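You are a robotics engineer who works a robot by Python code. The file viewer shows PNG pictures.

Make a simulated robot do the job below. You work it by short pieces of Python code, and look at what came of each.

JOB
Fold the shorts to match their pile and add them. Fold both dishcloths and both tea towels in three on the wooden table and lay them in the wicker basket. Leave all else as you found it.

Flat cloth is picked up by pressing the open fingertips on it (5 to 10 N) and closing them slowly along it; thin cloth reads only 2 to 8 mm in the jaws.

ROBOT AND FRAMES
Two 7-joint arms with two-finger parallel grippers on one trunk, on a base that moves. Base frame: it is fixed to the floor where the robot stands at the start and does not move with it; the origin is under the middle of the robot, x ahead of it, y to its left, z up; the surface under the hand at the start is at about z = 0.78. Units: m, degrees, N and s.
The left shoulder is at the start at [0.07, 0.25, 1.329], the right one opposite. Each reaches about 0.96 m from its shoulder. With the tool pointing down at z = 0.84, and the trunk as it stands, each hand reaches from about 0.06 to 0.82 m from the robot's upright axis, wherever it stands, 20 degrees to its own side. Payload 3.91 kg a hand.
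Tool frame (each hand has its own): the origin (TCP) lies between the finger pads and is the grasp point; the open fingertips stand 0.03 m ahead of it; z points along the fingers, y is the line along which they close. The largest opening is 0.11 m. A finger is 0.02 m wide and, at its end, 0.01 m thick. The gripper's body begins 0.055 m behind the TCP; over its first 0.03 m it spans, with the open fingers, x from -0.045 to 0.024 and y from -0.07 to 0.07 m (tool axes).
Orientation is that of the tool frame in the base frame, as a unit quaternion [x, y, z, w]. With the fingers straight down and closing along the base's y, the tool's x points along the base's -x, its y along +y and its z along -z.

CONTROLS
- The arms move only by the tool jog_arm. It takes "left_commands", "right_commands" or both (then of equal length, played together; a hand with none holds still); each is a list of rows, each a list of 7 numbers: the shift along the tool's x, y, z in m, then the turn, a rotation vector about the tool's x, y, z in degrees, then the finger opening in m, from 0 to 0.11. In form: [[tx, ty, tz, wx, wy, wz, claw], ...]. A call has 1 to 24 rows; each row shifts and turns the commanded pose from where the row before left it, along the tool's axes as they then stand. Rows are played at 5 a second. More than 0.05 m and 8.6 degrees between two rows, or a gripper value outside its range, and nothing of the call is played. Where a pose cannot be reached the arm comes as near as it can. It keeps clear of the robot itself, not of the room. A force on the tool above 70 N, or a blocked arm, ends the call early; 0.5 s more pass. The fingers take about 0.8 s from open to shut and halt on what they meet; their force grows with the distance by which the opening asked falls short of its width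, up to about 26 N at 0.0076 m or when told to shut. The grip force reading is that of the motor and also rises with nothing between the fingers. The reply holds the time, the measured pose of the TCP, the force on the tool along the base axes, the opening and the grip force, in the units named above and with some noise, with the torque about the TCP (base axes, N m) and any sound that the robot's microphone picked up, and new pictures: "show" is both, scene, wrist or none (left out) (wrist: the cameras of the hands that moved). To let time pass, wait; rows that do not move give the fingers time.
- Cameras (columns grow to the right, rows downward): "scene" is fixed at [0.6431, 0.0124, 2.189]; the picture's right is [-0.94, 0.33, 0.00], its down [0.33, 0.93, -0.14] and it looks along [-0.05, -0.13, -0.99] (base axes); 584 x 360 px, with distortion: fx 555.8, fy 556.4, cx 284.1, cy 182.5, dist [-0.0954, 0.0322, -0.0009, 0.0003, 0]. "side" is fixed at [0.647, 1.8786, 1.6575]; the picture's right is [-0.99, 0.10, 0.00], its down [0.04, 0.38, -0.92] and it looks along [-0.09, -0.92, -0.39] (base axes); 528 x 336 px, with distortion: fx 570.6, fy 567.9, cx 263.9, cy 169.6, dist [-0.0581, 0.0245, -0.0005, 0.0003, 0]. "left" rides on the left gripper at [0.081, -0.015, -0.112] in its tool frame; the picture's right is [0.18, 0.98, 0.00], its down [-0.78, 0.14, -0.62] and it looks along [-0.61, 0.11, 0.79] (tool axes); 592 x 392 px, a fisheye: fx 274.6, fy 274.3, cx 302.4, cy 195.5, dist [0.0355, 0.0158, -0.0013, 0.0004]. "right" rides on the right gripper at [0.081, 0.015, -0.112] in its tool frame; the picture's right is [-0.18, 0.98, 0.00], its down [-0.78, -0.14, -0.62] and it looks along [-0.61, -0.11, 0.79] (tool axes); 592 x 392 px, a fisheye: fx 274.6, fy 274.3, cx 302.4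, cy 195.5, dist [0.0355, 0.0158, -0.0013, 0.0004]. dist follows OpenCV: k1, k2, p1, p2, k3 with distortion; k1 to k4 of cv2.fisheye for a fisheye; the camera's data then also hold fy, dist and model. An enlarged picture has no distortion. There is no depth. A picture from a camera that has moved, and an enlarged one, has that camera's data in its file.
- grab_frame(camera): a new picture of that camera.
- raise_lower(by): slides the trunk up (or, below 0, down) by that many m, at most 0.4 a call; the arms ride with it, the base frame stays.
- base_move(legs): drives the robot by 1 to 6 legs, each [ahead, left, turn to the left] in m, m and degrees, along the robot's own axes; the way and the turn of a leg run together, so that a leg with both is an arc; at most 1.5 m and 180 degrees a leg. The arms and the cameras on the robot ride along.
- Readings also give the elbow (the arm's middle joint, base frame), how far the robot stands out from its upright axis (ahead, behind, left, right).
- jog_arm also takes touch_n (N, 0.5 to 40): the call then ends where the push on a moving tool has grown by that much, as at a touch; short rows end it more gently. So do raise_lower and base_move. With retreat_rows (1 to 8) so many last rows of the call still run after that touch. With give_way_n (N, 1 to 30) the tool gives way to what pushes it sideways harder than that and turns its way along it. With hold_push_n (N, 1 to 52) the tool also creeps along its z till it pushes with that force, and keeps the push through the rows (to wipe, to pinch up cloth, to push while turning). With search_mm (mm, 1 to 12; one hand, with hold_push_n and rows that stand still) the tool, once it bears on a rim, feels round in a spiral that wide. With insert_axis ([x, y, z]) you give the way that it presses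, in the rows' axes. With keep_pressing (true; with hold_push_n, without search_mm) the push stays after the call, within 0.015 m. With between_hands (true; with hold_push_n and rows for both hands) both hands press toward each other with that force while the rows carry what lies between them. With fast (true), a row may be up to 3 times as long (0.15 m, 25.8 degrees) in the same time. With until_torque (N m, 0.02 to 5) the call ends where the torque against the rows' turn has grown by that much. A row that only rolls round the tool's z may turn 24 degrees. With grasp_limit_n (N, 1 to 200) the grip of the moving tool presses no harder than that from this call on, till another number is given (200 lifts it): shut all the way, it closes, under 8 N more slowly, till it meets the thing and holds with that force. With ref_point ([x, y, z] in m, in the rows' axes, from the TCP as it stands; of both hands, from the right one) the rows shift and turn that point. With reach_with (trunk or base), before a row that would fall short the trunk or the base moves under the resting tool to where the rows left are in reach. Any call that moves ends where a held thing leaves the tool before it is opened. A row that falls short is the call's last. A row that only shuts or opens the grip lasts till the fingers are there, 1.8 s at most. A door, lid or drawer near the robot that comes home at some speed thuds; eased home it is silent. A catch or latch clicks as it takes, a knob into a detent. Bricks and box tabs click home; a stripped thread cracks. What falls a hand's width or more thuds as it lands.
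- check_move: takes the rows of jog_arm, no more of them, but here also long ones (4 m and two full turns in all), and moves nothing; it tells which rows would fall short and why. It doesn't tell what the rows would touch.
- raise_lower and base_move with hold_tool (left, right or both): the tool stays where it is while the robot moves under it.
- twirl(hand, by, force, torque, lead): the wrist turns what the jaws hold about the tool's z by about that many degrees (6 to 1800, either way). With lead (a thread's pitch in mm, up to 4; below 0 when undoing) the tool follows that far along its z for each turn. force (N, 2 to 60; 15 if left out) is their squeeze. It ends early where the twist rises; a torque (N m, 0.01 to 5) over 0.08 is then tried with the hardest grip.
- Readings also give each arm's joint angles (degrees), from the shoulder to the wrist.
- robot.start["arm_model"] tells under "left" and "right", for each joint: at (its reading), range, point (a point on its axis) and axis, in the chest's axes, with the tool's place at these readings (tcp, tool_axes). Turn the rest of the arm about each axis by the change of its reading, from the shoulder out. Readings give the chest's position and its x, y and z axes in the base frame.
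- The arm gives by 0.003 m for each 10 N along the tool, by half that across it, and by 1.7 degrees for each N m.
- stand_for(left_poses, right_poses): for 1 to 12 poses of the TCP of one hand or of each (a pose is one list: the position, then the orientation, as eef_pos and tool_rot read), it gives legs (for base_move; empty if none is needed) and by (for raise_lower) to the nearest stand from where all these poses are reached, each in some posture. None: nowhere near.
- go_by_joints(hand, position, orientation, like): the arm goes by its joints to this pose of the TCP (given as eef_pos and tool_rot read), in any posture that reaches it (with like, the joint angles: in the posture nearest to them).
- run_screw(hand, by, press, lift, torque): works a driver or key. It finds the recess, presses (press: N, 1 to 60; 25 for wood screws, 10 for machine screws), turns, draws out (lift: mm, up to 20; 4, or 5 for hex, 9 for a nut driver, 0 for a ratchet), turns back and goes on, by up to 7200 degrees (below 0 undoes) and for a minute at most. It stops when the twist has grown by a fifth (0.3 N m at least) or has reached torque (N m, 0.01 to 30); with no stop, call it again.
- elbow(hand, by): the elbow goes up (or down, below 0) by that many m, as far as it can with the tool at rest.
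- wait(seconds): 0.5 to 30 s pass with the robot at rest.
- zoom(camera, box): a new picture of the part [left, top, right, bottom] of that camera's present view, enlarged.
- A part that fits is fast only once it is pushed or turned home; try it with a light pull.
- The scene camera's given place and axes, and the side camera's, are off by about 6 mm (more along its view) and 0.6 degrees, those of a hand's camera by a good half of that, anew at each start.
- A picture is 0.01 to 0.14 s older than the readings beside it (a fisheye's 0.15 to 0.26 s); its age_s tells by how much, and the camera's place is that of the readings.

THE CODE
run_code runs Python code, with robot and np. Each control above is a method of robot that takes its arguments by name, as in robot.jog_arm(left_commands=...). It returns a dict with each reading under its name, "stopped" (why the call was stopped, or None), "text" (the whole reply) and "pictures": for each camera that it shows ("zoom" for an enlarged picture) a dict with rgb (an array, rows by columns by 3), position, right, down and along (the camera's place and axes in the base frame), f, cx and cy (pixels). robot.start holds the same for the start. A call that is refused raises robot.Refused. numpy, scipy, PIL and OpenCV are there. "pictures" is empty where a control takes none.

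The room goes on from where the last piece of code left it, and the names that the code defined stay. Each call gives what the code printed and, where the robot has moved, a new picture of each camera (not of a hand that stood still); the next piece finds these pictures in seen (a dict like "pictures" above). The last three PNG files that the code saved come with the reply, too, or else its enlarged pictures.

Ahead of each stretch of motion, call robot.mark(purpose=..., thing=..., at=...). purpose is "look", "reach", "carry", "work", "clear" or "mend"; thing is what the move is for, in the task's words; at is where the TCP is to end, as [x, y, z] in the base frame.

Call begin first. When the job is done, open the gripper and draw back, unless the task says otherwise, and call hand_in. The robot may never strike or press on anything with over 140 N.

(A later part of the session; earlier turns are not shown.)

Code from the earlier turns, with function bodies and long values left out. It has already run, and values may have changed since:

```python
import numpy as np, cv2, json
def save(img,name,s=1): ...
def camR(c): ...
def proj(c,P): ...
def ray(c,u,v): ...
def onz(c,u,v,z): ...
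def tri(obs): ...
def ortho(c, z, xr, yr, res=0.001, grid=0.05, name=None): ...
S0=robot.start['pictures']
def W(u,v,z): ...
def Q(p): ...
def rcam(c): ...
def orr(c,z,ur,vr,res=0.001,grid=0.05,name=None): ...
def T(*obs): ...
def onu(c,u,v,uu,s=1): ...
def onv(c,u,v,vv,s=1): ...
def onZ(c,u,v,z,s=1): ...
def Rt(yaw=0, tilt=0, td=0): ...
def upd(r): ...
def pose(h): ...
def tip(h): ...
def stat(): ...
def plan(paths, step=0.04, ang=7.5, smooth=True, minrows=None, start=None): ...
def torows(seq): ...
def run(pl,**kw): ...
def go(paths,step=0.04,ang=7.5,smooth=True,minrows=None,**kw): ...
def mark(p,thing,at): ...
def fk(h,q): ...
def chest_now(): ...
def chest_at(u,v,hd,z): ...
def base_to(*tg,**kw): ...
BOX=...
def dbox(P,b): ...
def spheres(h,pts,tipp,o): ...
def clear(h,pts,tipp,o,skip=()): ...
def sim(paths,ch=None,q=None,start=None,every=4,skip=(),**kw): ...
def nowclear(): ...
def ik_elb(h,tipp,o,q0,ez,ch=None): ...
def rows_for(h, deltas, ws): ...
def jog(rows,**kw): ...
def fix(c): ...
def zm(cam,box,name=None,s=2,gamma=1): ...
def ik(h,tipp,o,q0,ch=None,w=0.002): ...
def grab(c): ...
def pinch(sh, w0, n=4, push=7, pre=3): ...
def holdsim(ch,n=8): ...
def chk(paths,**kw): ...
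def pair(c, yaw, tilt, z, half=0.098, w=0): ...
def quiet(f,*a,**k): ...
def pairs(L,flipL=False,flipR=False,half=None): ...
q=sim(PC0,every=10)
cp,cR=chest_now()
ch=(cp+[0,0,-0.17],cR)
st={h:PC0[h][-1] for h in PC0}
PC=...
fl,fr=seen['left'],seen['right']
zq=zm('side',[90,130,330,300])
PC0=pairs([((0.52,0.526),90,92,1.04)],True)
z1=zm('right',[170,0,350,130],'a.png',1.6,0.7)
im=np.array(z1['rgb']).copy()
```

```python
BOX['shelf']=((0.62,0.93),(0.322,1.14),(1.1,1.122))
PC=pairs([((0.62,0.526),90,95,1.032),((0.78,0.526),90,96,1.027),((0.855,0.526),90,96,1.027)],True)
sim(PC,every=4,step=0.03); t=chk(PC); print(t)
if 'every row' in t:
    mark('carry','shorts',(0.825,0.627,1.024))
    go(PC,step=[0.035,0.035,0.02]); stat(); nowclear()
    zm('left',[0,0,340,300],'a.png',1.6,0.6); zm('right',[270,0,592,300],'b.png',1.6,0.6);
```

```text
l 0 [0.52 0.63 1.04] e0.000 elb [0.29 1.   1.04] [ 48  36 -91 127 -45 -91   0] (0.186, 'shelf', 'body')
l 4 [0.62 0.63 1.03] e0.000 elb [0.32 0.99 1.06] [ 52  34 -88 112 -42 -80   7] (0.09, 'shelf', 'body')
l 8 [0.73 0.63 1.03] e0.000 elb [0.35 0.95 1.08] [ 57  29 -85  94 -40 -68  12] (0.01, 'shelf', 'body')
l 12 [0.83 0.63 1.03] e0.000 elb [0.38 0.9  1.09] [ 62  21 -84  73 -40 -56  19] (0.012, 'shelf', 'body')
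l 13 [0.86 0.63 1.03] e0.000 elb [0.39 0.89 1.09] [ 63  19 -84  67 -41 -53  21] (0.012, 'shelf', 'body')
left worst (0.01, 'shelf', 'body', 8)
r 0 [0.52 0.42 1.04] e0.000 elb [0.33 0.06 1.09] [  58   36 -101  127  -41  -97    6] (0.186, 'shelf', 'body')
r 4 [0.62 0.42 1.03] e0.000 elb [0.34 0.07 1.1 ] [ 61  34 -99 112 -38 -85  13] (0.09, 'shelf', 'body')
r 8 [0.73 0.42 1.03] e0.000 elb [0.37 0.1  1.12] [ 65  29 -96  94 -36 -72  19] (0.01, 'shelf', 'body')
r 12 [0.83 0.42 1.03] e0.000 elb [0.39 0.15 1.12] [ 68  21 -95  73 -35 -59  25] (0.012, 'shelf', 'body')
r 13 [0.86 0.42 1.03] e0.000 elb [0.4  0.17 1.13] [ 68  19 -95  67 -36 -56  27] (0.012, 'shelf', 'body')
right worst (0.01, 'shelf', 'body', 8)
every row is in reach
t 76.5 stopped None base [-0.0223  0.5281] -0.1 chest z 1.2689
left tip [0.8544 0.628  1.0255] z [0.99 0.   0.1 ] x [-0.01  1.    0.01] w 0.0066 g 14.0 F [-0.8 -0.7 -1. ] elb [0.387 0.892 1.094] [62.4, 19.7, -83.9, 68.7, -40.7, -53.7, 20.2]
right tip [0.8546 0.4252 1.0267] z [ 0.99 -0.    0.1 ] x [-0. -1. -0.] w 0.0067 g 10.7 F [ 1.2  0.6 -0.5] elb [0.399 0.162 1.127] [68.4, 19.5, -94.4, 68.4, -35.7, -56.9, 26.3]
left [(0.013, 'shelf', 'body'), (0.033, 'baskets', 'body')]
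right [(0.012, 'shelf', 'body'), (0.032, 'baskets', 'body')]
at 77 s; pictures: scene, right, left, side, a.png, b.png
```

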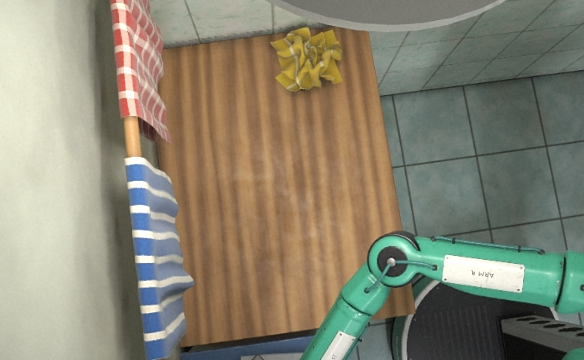

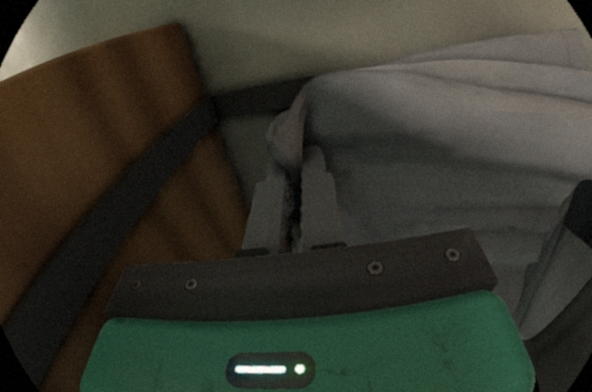

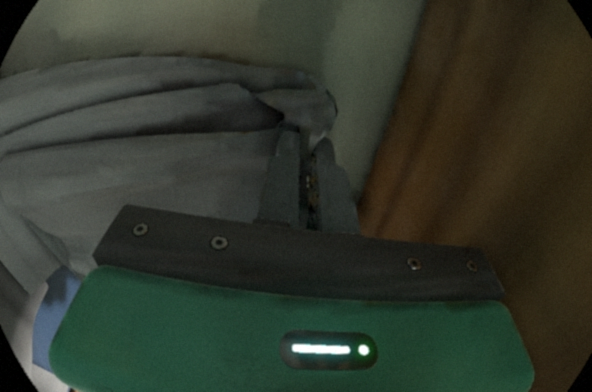

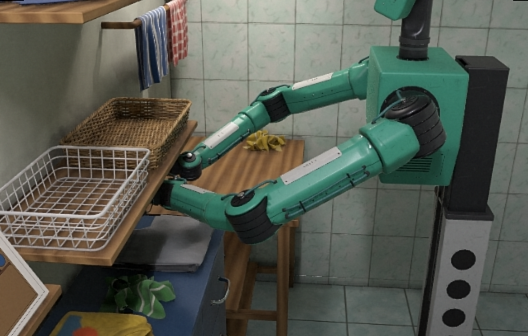

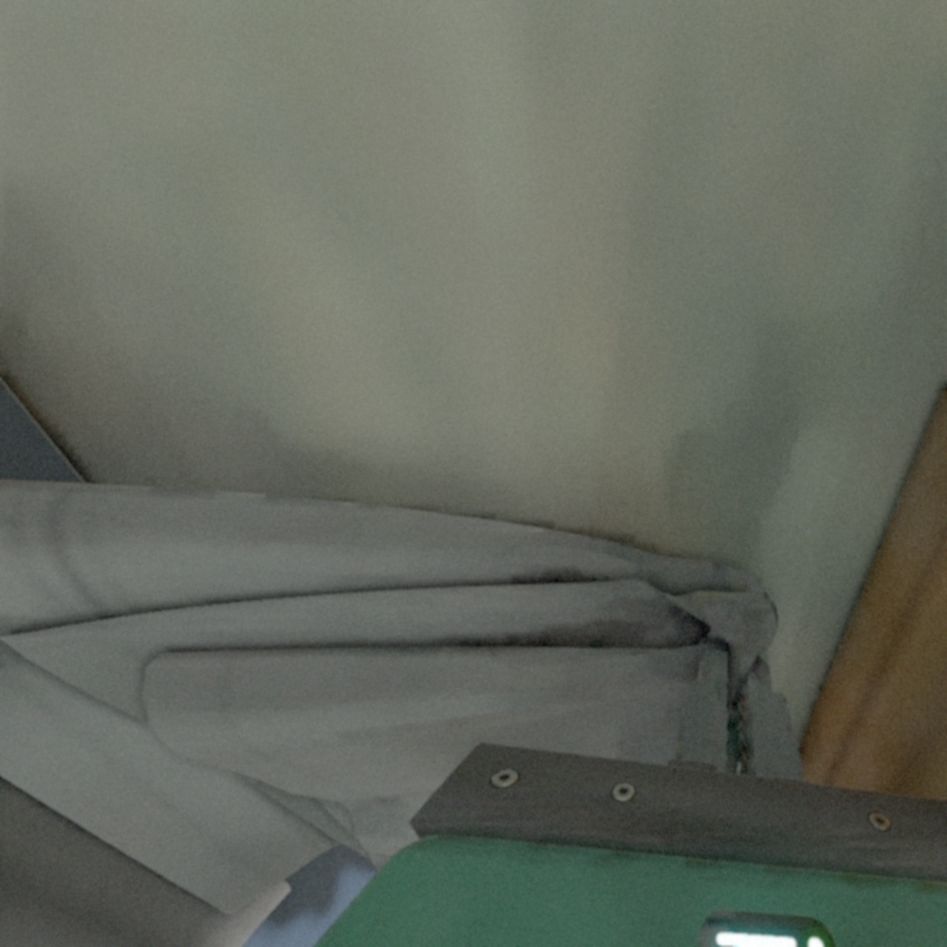

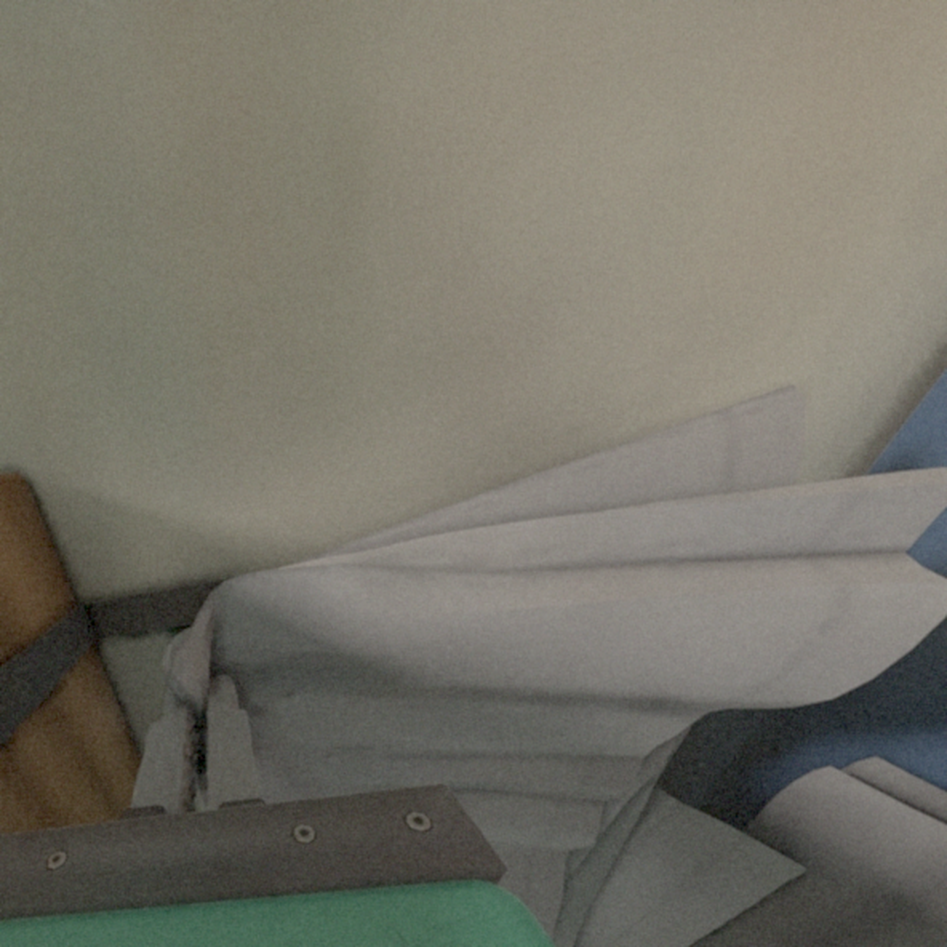

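```python
PC=pairs([((0.825,0.526),90,94,1.018),((0.71,0.526),90,82,0.918),((0.64,0.526),90,72,0.858),((0.605,0.526),90,68,0.836)],True)
sim(PC,every=4,step=0.025)
mark('carry','shorts',(0.577,0.627,0.847))
go(PC,step=0.022); stat(); nowclear()
zq=zm('side',[100,190,260,300],'a.png',2,0.7)
zm('left',[100,0,400,240],'b.png',1.6,0.6); zm('right',[200,0,500,240],'c.png',1.6,0.6);
```

```text
l 0 [0.85 0.63 1.03] e0.000 elb [0.39 0.89 1.09] [ 62  19 -84  68 -41 -53  21] (0.013, 'shelf', 'body')
l 4 [0.79 0.63 1.  ] e0.000 elb [0.37 0.93 1.08] [ 59  25 -85  81 -34 -59  14] (0.031, 'shelf', 'body')
l 8 [0.73 0.63 0.93] e0.000 elb [0.34 0.94 1.05] [ 54  28 -87  89 -32 -64  12] (0.083, 'shelf', 'body')
l 12 [0.66 0.63 0.87] e0.000 elb [0.32 0.96 1.03] [ 49  30 -89  96 -27 -69  10] (0.047, 'cab', 'body')
l 15 [0.6  0.63 0.84] e0.000 elb [0.3  0.97 1.02] [ 46  31 -90 101 -24 -72   8] (0.046, 'cab', 'body')
left worst (0.013, 'shelf', 'body', 0)
r 0 [0.85 0.43 1.03] e0.000 elb [0.4  0.16 1.12] [ 68  19 -94  67 -36 -56  27] (0.012, 'shelf', 'body')
r 4 [0.79 0.42 1.  ] e0.000 elb [0.39 0.13 1.12] [ 66  24 -95  81 -30 -62  21] (0.032, 'shelf', 'body')
r 8 [0.73 0.42 0.93] e0.000 elb [0.36 0.11 1.09] [ 61  27 -97  89 -28 -67  19] (0.083, 'shelf', 'body')
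r 12 [0.66 0.42 0.87] e0.000 elb [0.34 0.1  1.07] [ 57  29 -99  96 -24 -71  17] (0.047, 'cab', 'body')
r 15 [0.6  0.42 0.84] e0.000 elb [0.33 0.09 1.06] [  54   31 -101  101  -21  -74   16] (0.046, 'cab', 'body')
right worst (0.012, 'shelf', 'body', 0)
t 81.1 stopped None base [-0.0223  0.5281] -0.1 chest z 1.2696
left tip [0.6044 0.6278 0.8373] z [ 0.93 -0.01 -0.37] x [ 0.01  1.   -0.01] w 0.0063 g 13.4 F [-0.3 -1.2 -0.1] elb [0.296 0.971 1.024] [45.3, 31.9, -90.1, 101.9, -24.3, -71.4, 8.5]
right tip [0.6043 0.4223 0.8359] z [ 0.93 -0.   -0.38] x [-0. -1.  0.] w 0.0064 g 10.3 F [ 1.6  0.5 -0.2] elb [0.325 0.087 1.059] [53.9, 31.1, -101.2, 101.6, -20.7, -74.4, 15.8]
left [(0.047, 'cab', 'body'), (0.075, 'handles', 'body')]
right [(0.046, 'cab', 'body'), (0.073, 'handles', 'body')]
at 82 s; pictures: scene, right, left, side, a.png, b.png, c.png
```

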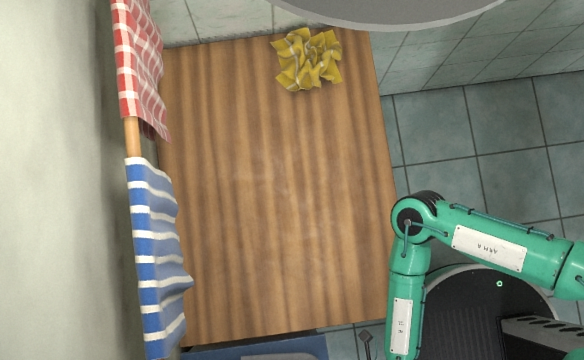

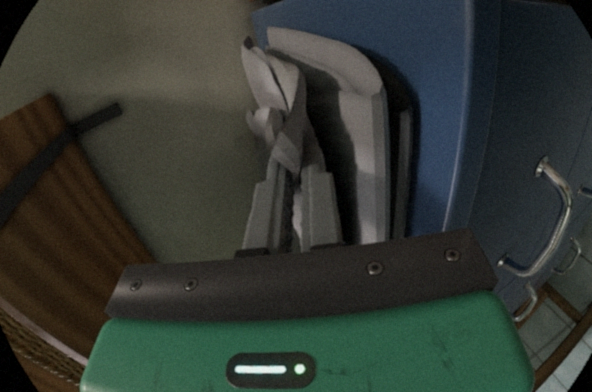

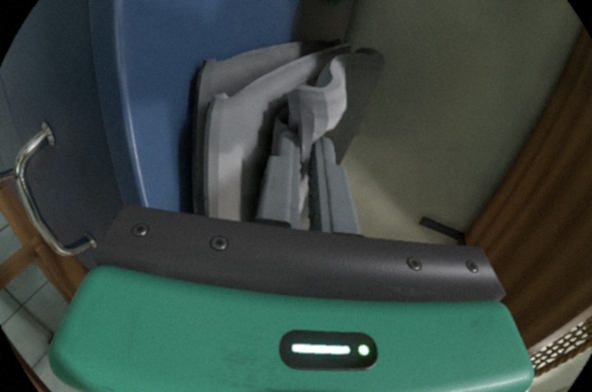

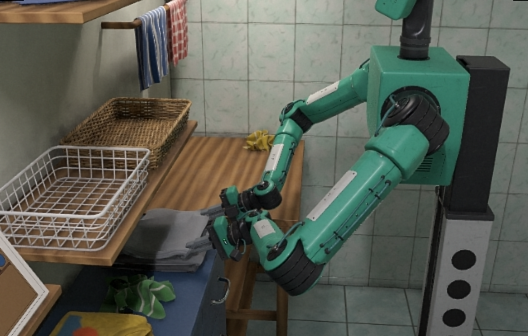

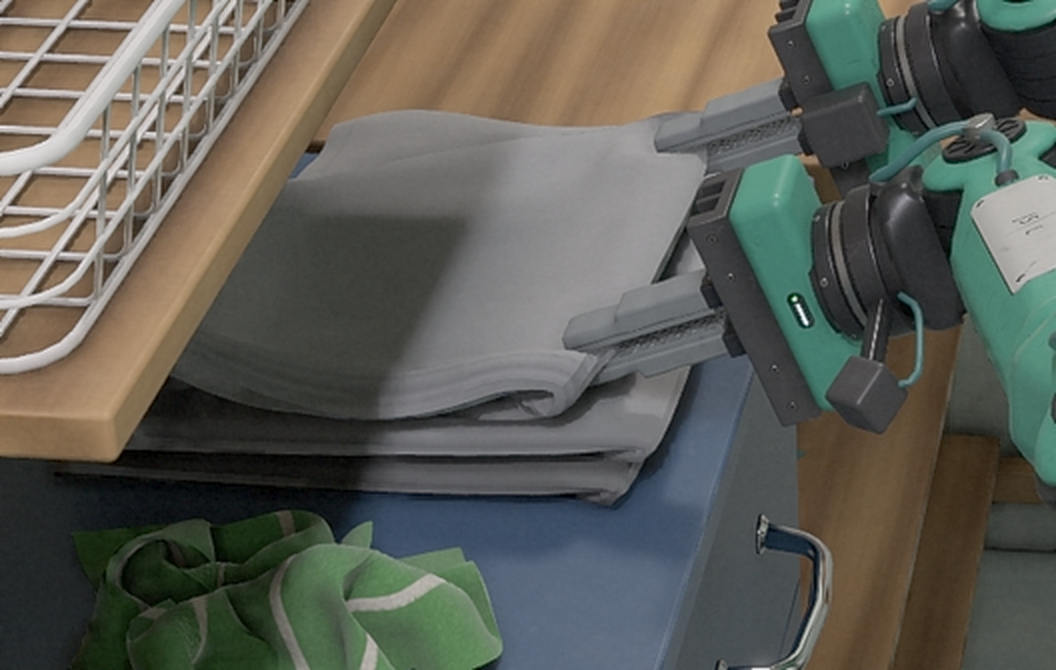

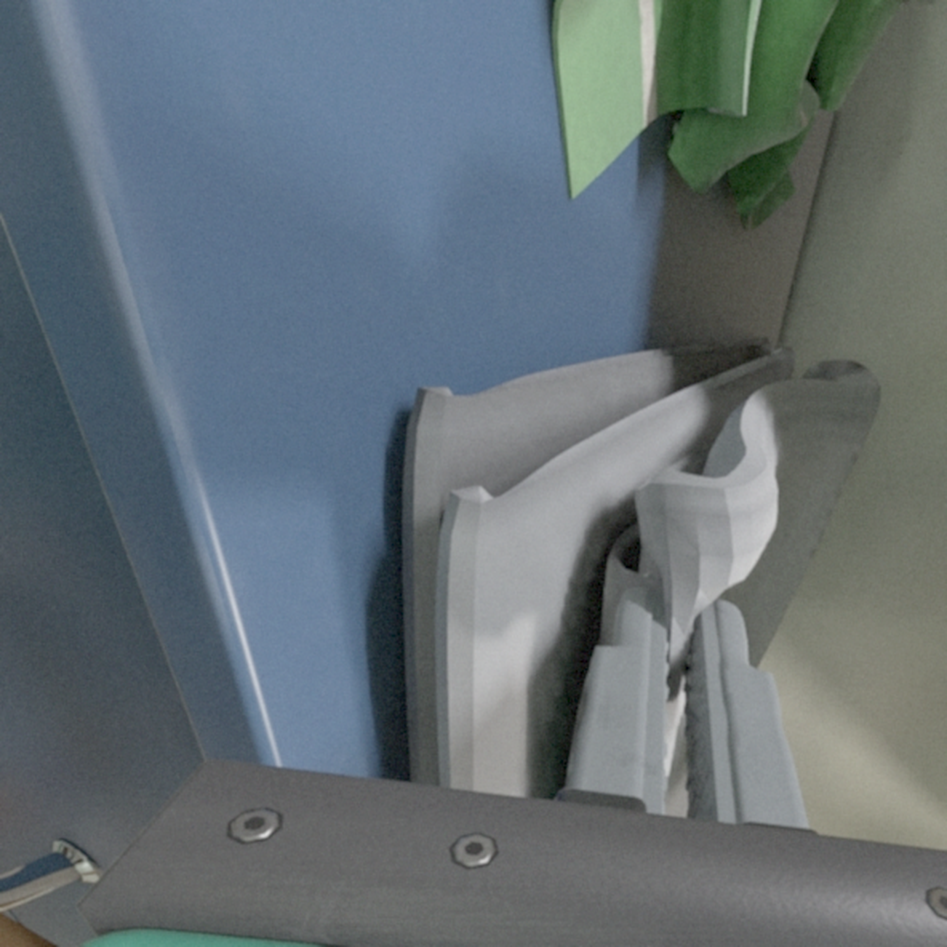

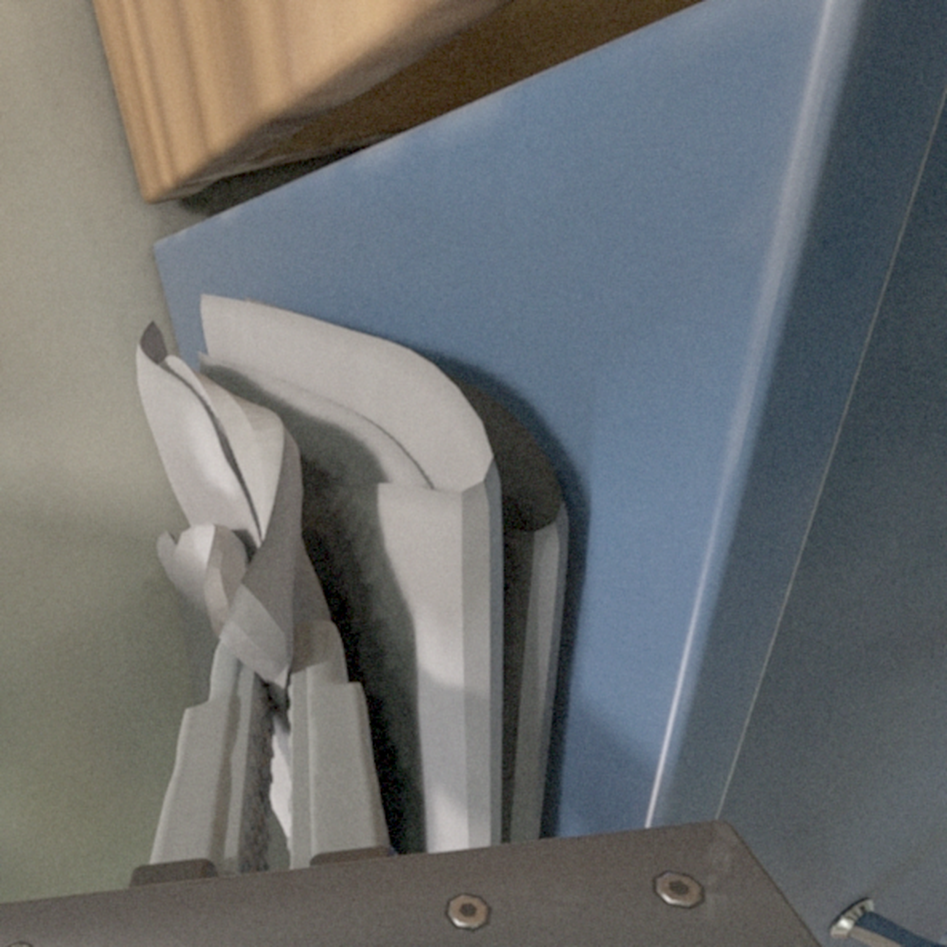

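```python
mark('carry','shorts',(0.56,0.631,0.835))
go(pairs([((0.588,0.53),90,70,0.824)],True),step=0.012)
mark('clear','shorts',(0.47,0.631,0.86))
go(pairs([((0.588,0.53),90,72,0.83,0.022),((0.555,0.53),90,72,0.832,0.026),((0.50,0.53),90,72,0.85,0.03)],True),step=[0.02,0.015,0.03],minrows=[2,1,1]); stat(); nowclear()
zq=zm('side',[100,190,260,300],'a.png',2,0.7)
zm('left',[100,0,400,240],'b.png',1.6,0.6); zm('right',[200,0,500,240],'c.png',1.6,0.6);
```

```text
t 85.6 stopped None base [-0.0223  0.5281] -0.1 chest z 1.2693
left tip [0.5012 0.6309 0.8494] z [ 0.95 -0.   -0.31] x [0. 1. 0.] w 0.0309 g 0.1 F [-0.8 -1.   0.3] elb [0.258 0.99  1.005] [39.0, 35.1, -94.7, 114.5, -35.8, -83.7, 9.3]
right tip [0.5004 0.4286 0.8496] z [ 0.95 -0.   -0.31] x [-0. -1. -0.] w 0.0302 g 0.0 F [1.  0.5 0.2] elb [0.297 0.077 1.034] [48.0, 32.8, -105.3, 114.1, -31.5, -88.5, 16.0]
left [(0.125, 'handles', 'body'), (0.143, 'cab', 'body')]
right [(0.082, 'table', 'cam'), (0.126, 'handles', 'body')]
at 86 s; pictures: scene, right, left, side, a.png, b.png, c.png
```

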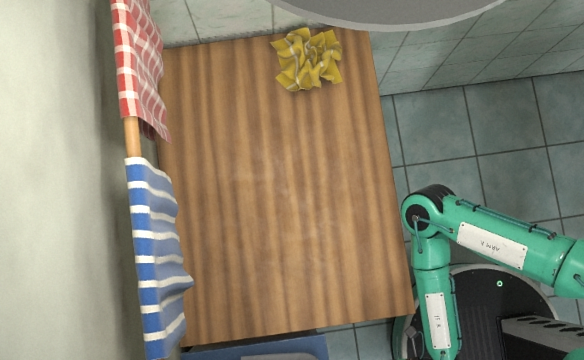

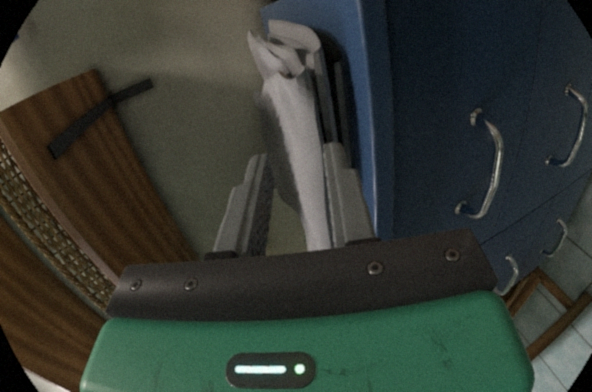

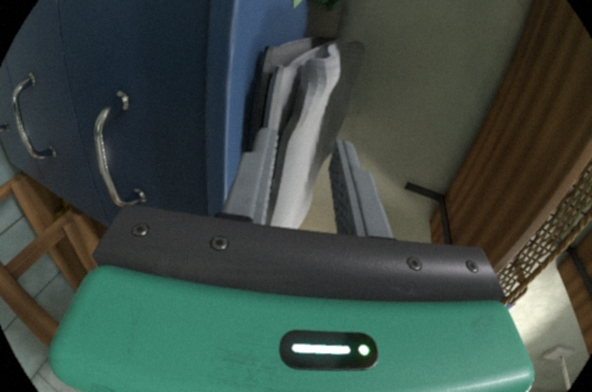

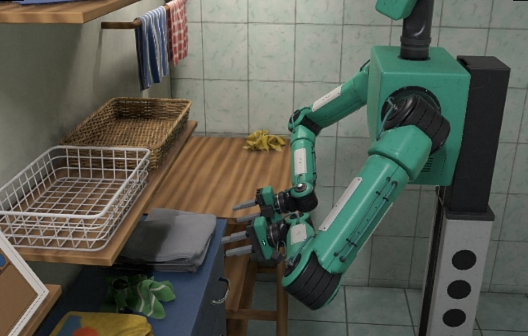

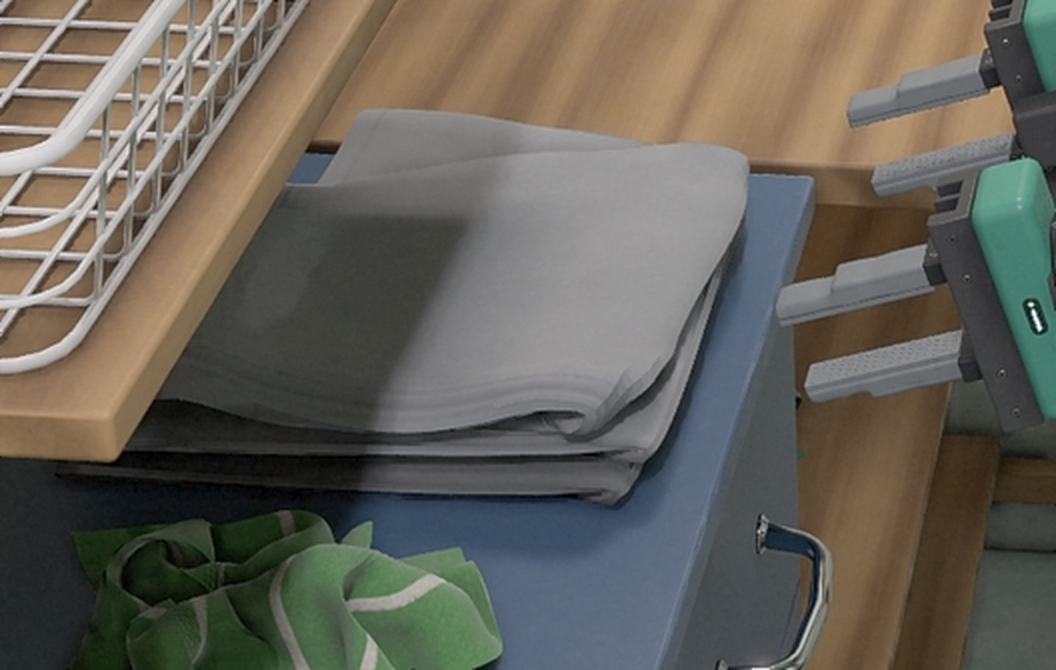

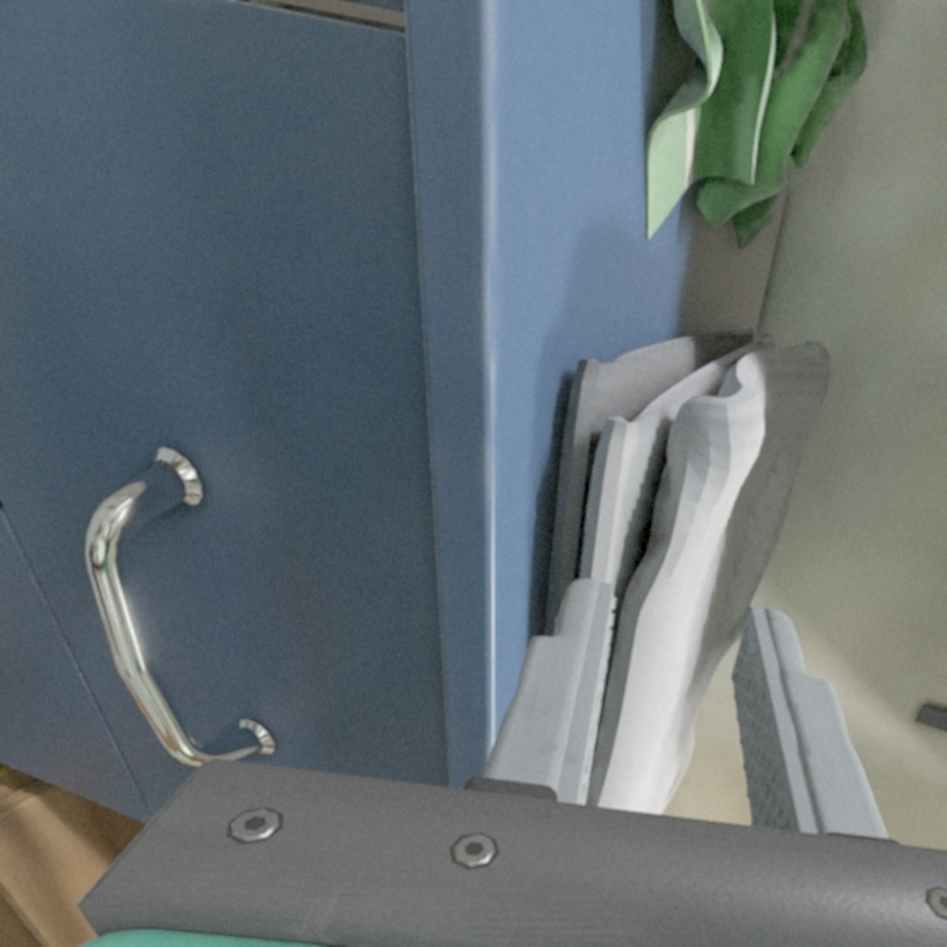

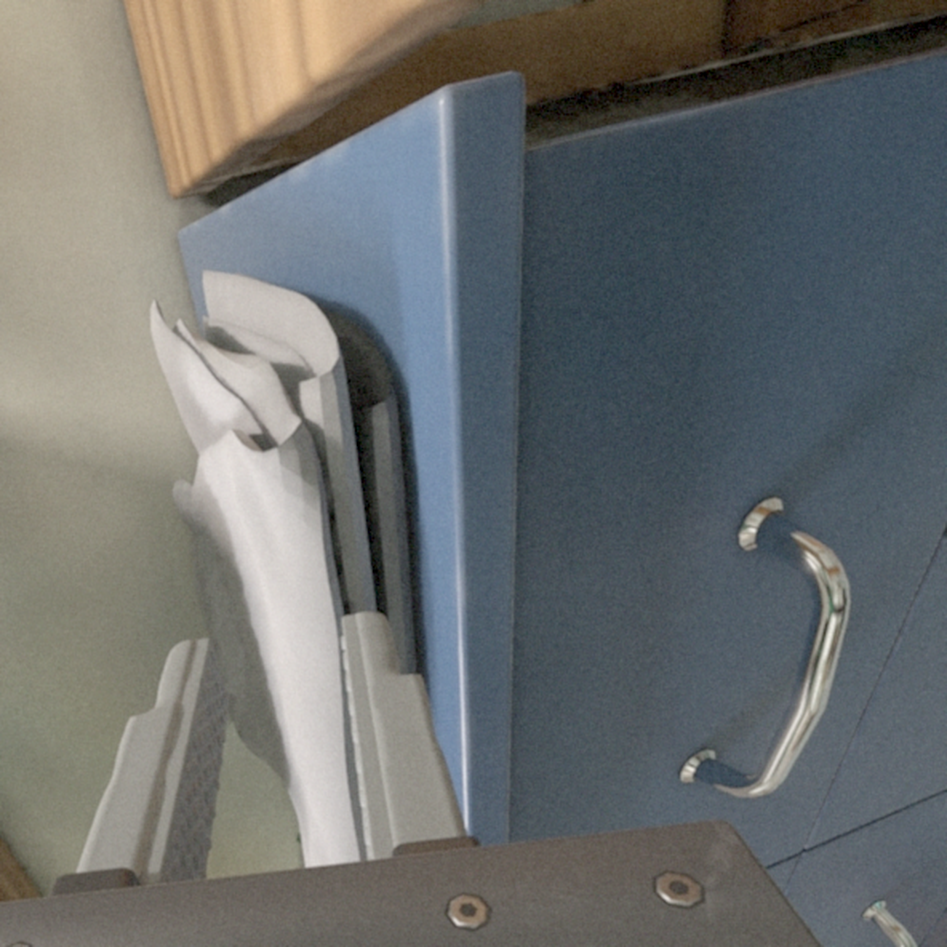

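```python
c=dict(S0['left']); c['rgb']=(255*(c['rgb']/255.)**0.6).astype(np.uint8)
orr(c,0.78,(0.0,1.0),(0.3,1.7),res=0.0013,grid=0.1,name='a.png')
zq=zm('side',[70,255,200,336]); c=dict(zq); c['rgb']=(255*(c['rgb']/255.)**0.6).astype(np.uint8)
orr(c,0.783,(0.53,0.93),(0.6,1.0),res=0.0004,name='b.png');
```

```text
at 86 s; pictures: a.png, b.png
```

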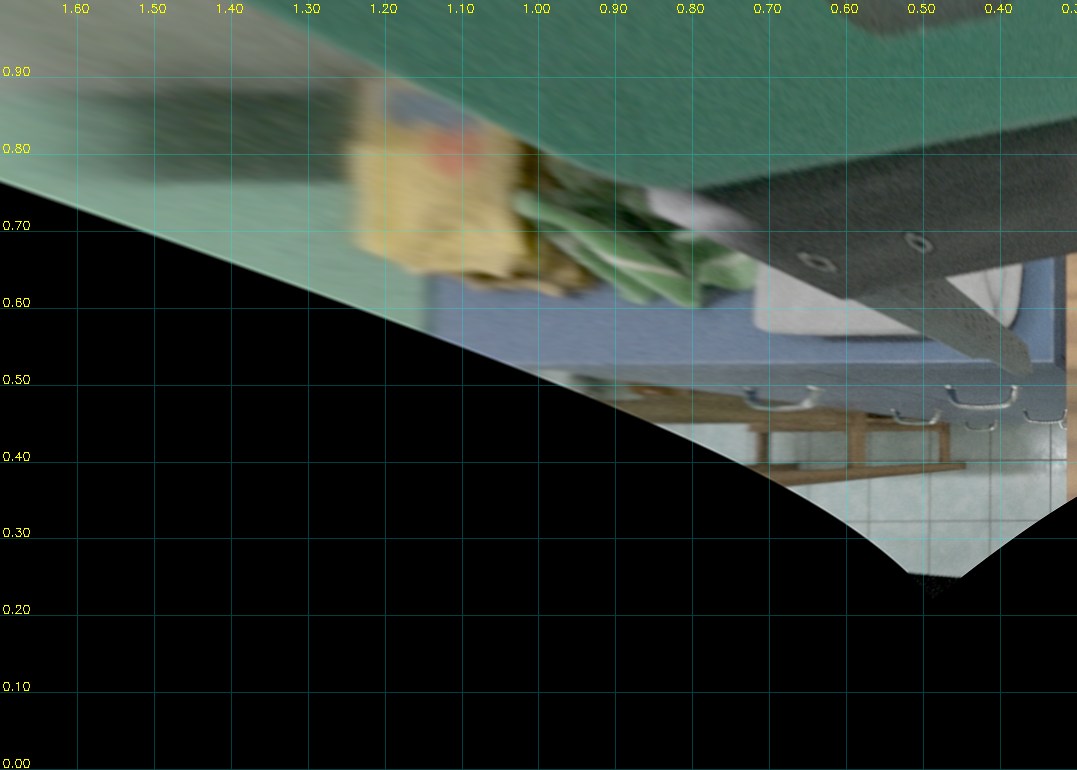

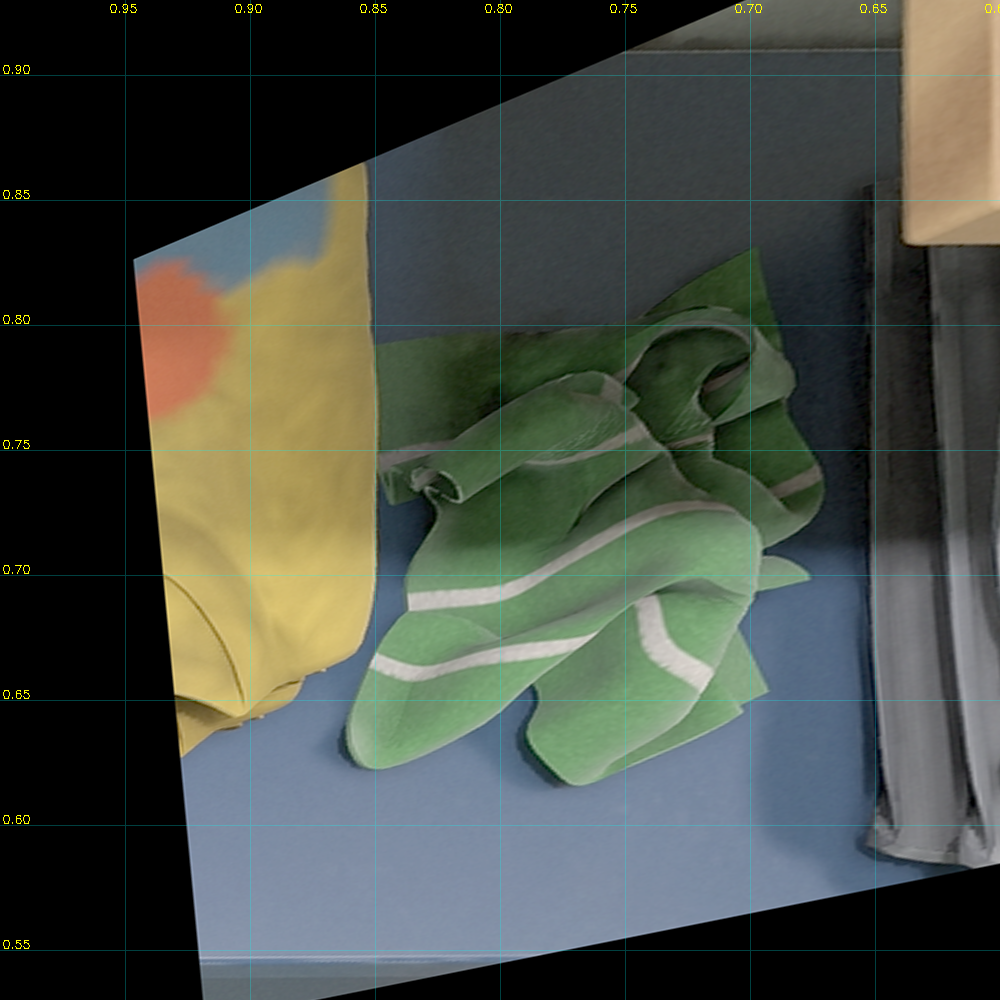

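```python
BOX['gtable']=((0.30,0.92),(1.13,2.0),(0.72,0.79))
P=pairs([((0.52,0.53),90,35,0.93,0.028)],True,half=0.095)
sim(P,every=10)
mark('reach','green dishcloth',(0.60,0.875,0.955))
go(P); stat()
fl,fr=grab('left'),grab('right')
for c,n in ((fl,'a.png'),(fr,'b.png')):
    c=dict(c); c['rgb']=(255*(c['rgb']/255.)**0.6).astype(np.uint8); orr(c,0.822,(0.5,0.92),(0.3,0.75),res=0.0006,name=n)
```

```text
l 0 [0.5  0.63 0.85] e0.000 elb [0.26 0.99 1.01] [ 39  35 -95 114 -36 -83   9] (0.125, 'handles', 'body')
l 5 [0.52 0.62 0.93] e0.000 elb [0.32 0.99 1.07] [ 54  34 -77 121  26 -92 -11] (0.109, 'shelf', 'body')
left worst (0.109, 'shelf', 'body', 5)
r 0 [0.5  0.43 0.85] e0.000 elb [0.3  0.08 1.03] [  48   33 -105  114  -31  -88   16] (0.082, 'table', 'cam')
r 5 [0.52 0.44 0.93] e0.000 elb [0.35 0.07 1.11] [ 63  34 -87 121  29 -88  -4] (0.109, 'shelf', 'body')
right worst (0.082, 'table', 'cam', 0)
t 87.3 stopped None base [-0.0223  0.5281] -0.1 chest z 1.2694
left tip [0.5198 0.6252 0.9302] z [ 0.57  0.   -0.82] x [-0.01  1.    0.  ] w 0.028 g 0.1 F [-0.5 -0.6  0.2] elb [0.323 0.986 1.069] [53.1, 34.2, -76.3, 122.1, 25.3, -92.7, -11.0]
right tip [0.5199 0.4354 0.9306] z [ 0.57 -0.   -0.82] x [-0. -1.  0.] w 0.0272 g 0.1 F [ 0.4 -0.  -0.3] elb [0.346 0.068 1.112] [62.4, 34.3, -86.5, 121.6, 29.1, -89.0, -4.1]
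at 87 s; pictures: scene, right, left, side, a.png, b.png
```

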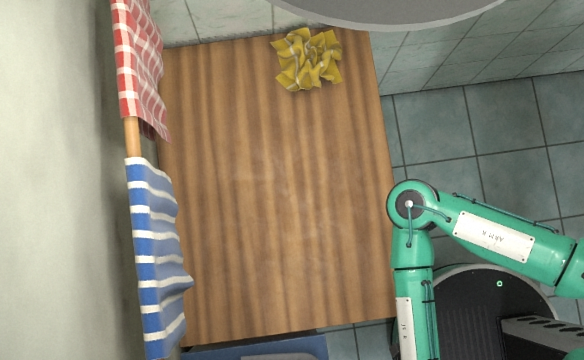

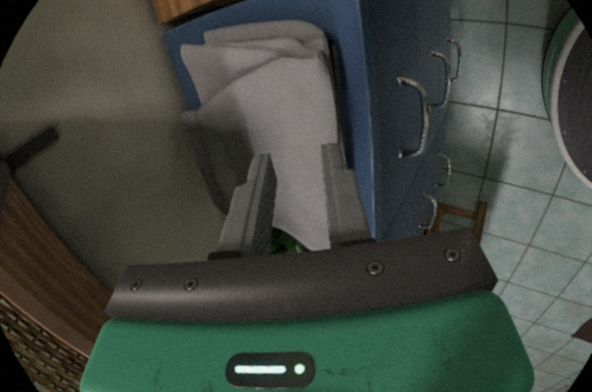

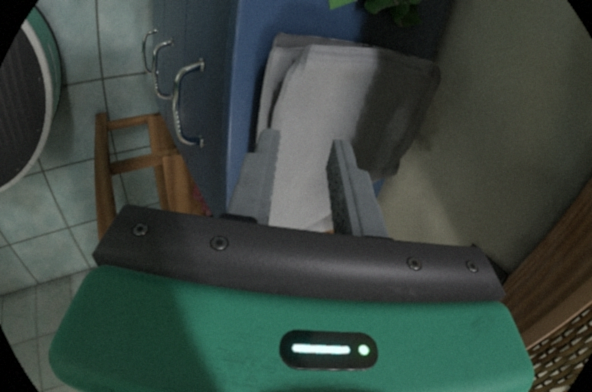

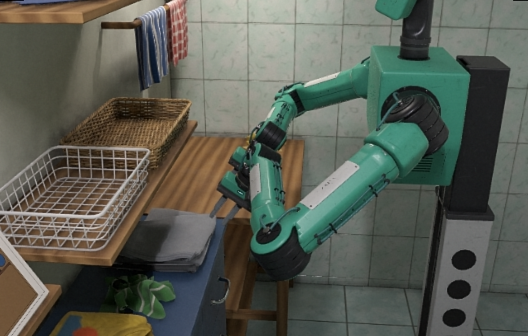

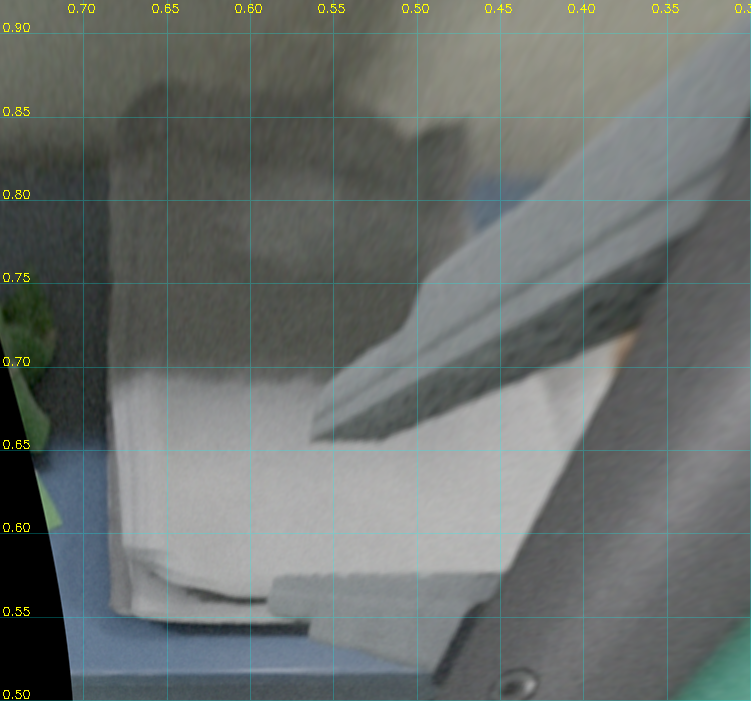

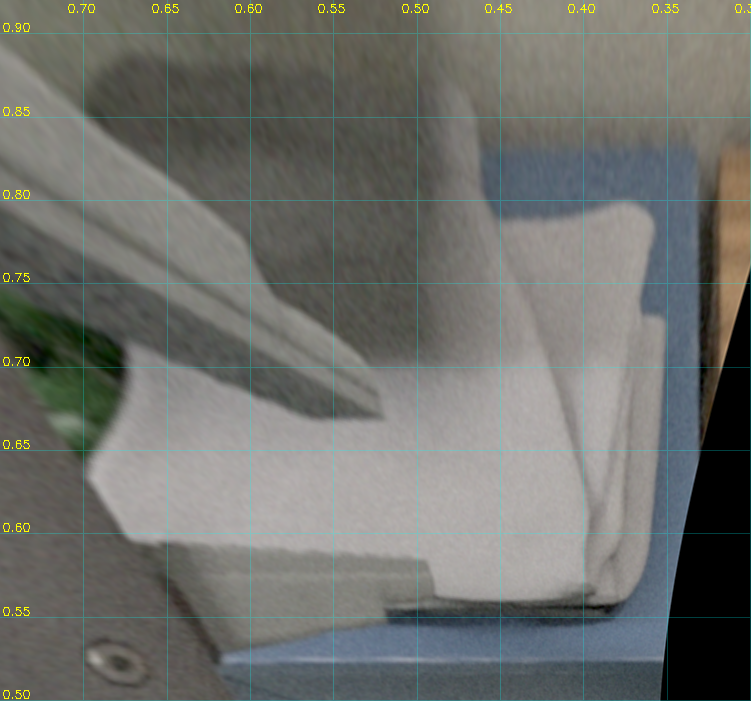

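```python
r=base_to((0.08,0.79,0)); stat(); nowclear()
def gam(c,g=0.6):
    c=dict(c); c['rgb']=(255*(c['rgb']/255.)**g).astype(np.uint8); return c
def zpt(cam,P,rad,name=None,s=1.8,g=0.7):
    # enlarge round a room point
    c=rcam(grab(cam)); uv=proj(c,[P])[0]; d=np.linalg.norm(np.array(P)-c['position']); h,w=c['rgb'].shape[:2]
    rp=c['f']*rad/d; b=[max(0,uv[0]-rp),max(0,uv[1]-rp),min(w,uv[0]+rp),min(h,uv[1]+rp)]
    return zm(cam,b,name,s,g)
gl=zpt('left',(0.72,0.79,0.79),0.17,'a.png',1.8,0.6); gr=zpt('right',(0.72,0.79,0.79),0.17,'b.png',1.8,0.6)
```

```text
[[0.10205698620527448, 0.262000524650893, 0.09999999999999964]] None
t 89.4 stopped None base [0.078  0.7935] -0.2 chest z 1.2695
left tip [0.621  0.8925 0.9308] z [ 0.57  0.01 -0.82] x [-0.01  1.    0.  ] w 0.028 g 0.0 F [-0.6 -0.7 -0.1] elb [0.424 1.254 1.069] [53.1, 34.2, -76.4, 122.2, 25.2, -92.8, -10.9]
right tip [0.6219 0.7026 0.9305] z [ 0.57  0.   -0.82] x [ 0. -1.  0.] w 0.0272 g 0.0 F [ 0.5 -0.2 -0.5] elb [0.451 0.336 1.112] [62.3, 34.3, -86.5, 121.6, 29.0, -89.1, -4.0]
left [(0.026, 'shelf', 'body'), (0.044, 'baskets', 'body')]
right [(0.026, 'shelf', 'body'), (0.044, 'baskets', 'body')]
at 89 s; pictures: scene, right, left, side, a.png, b.png
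```

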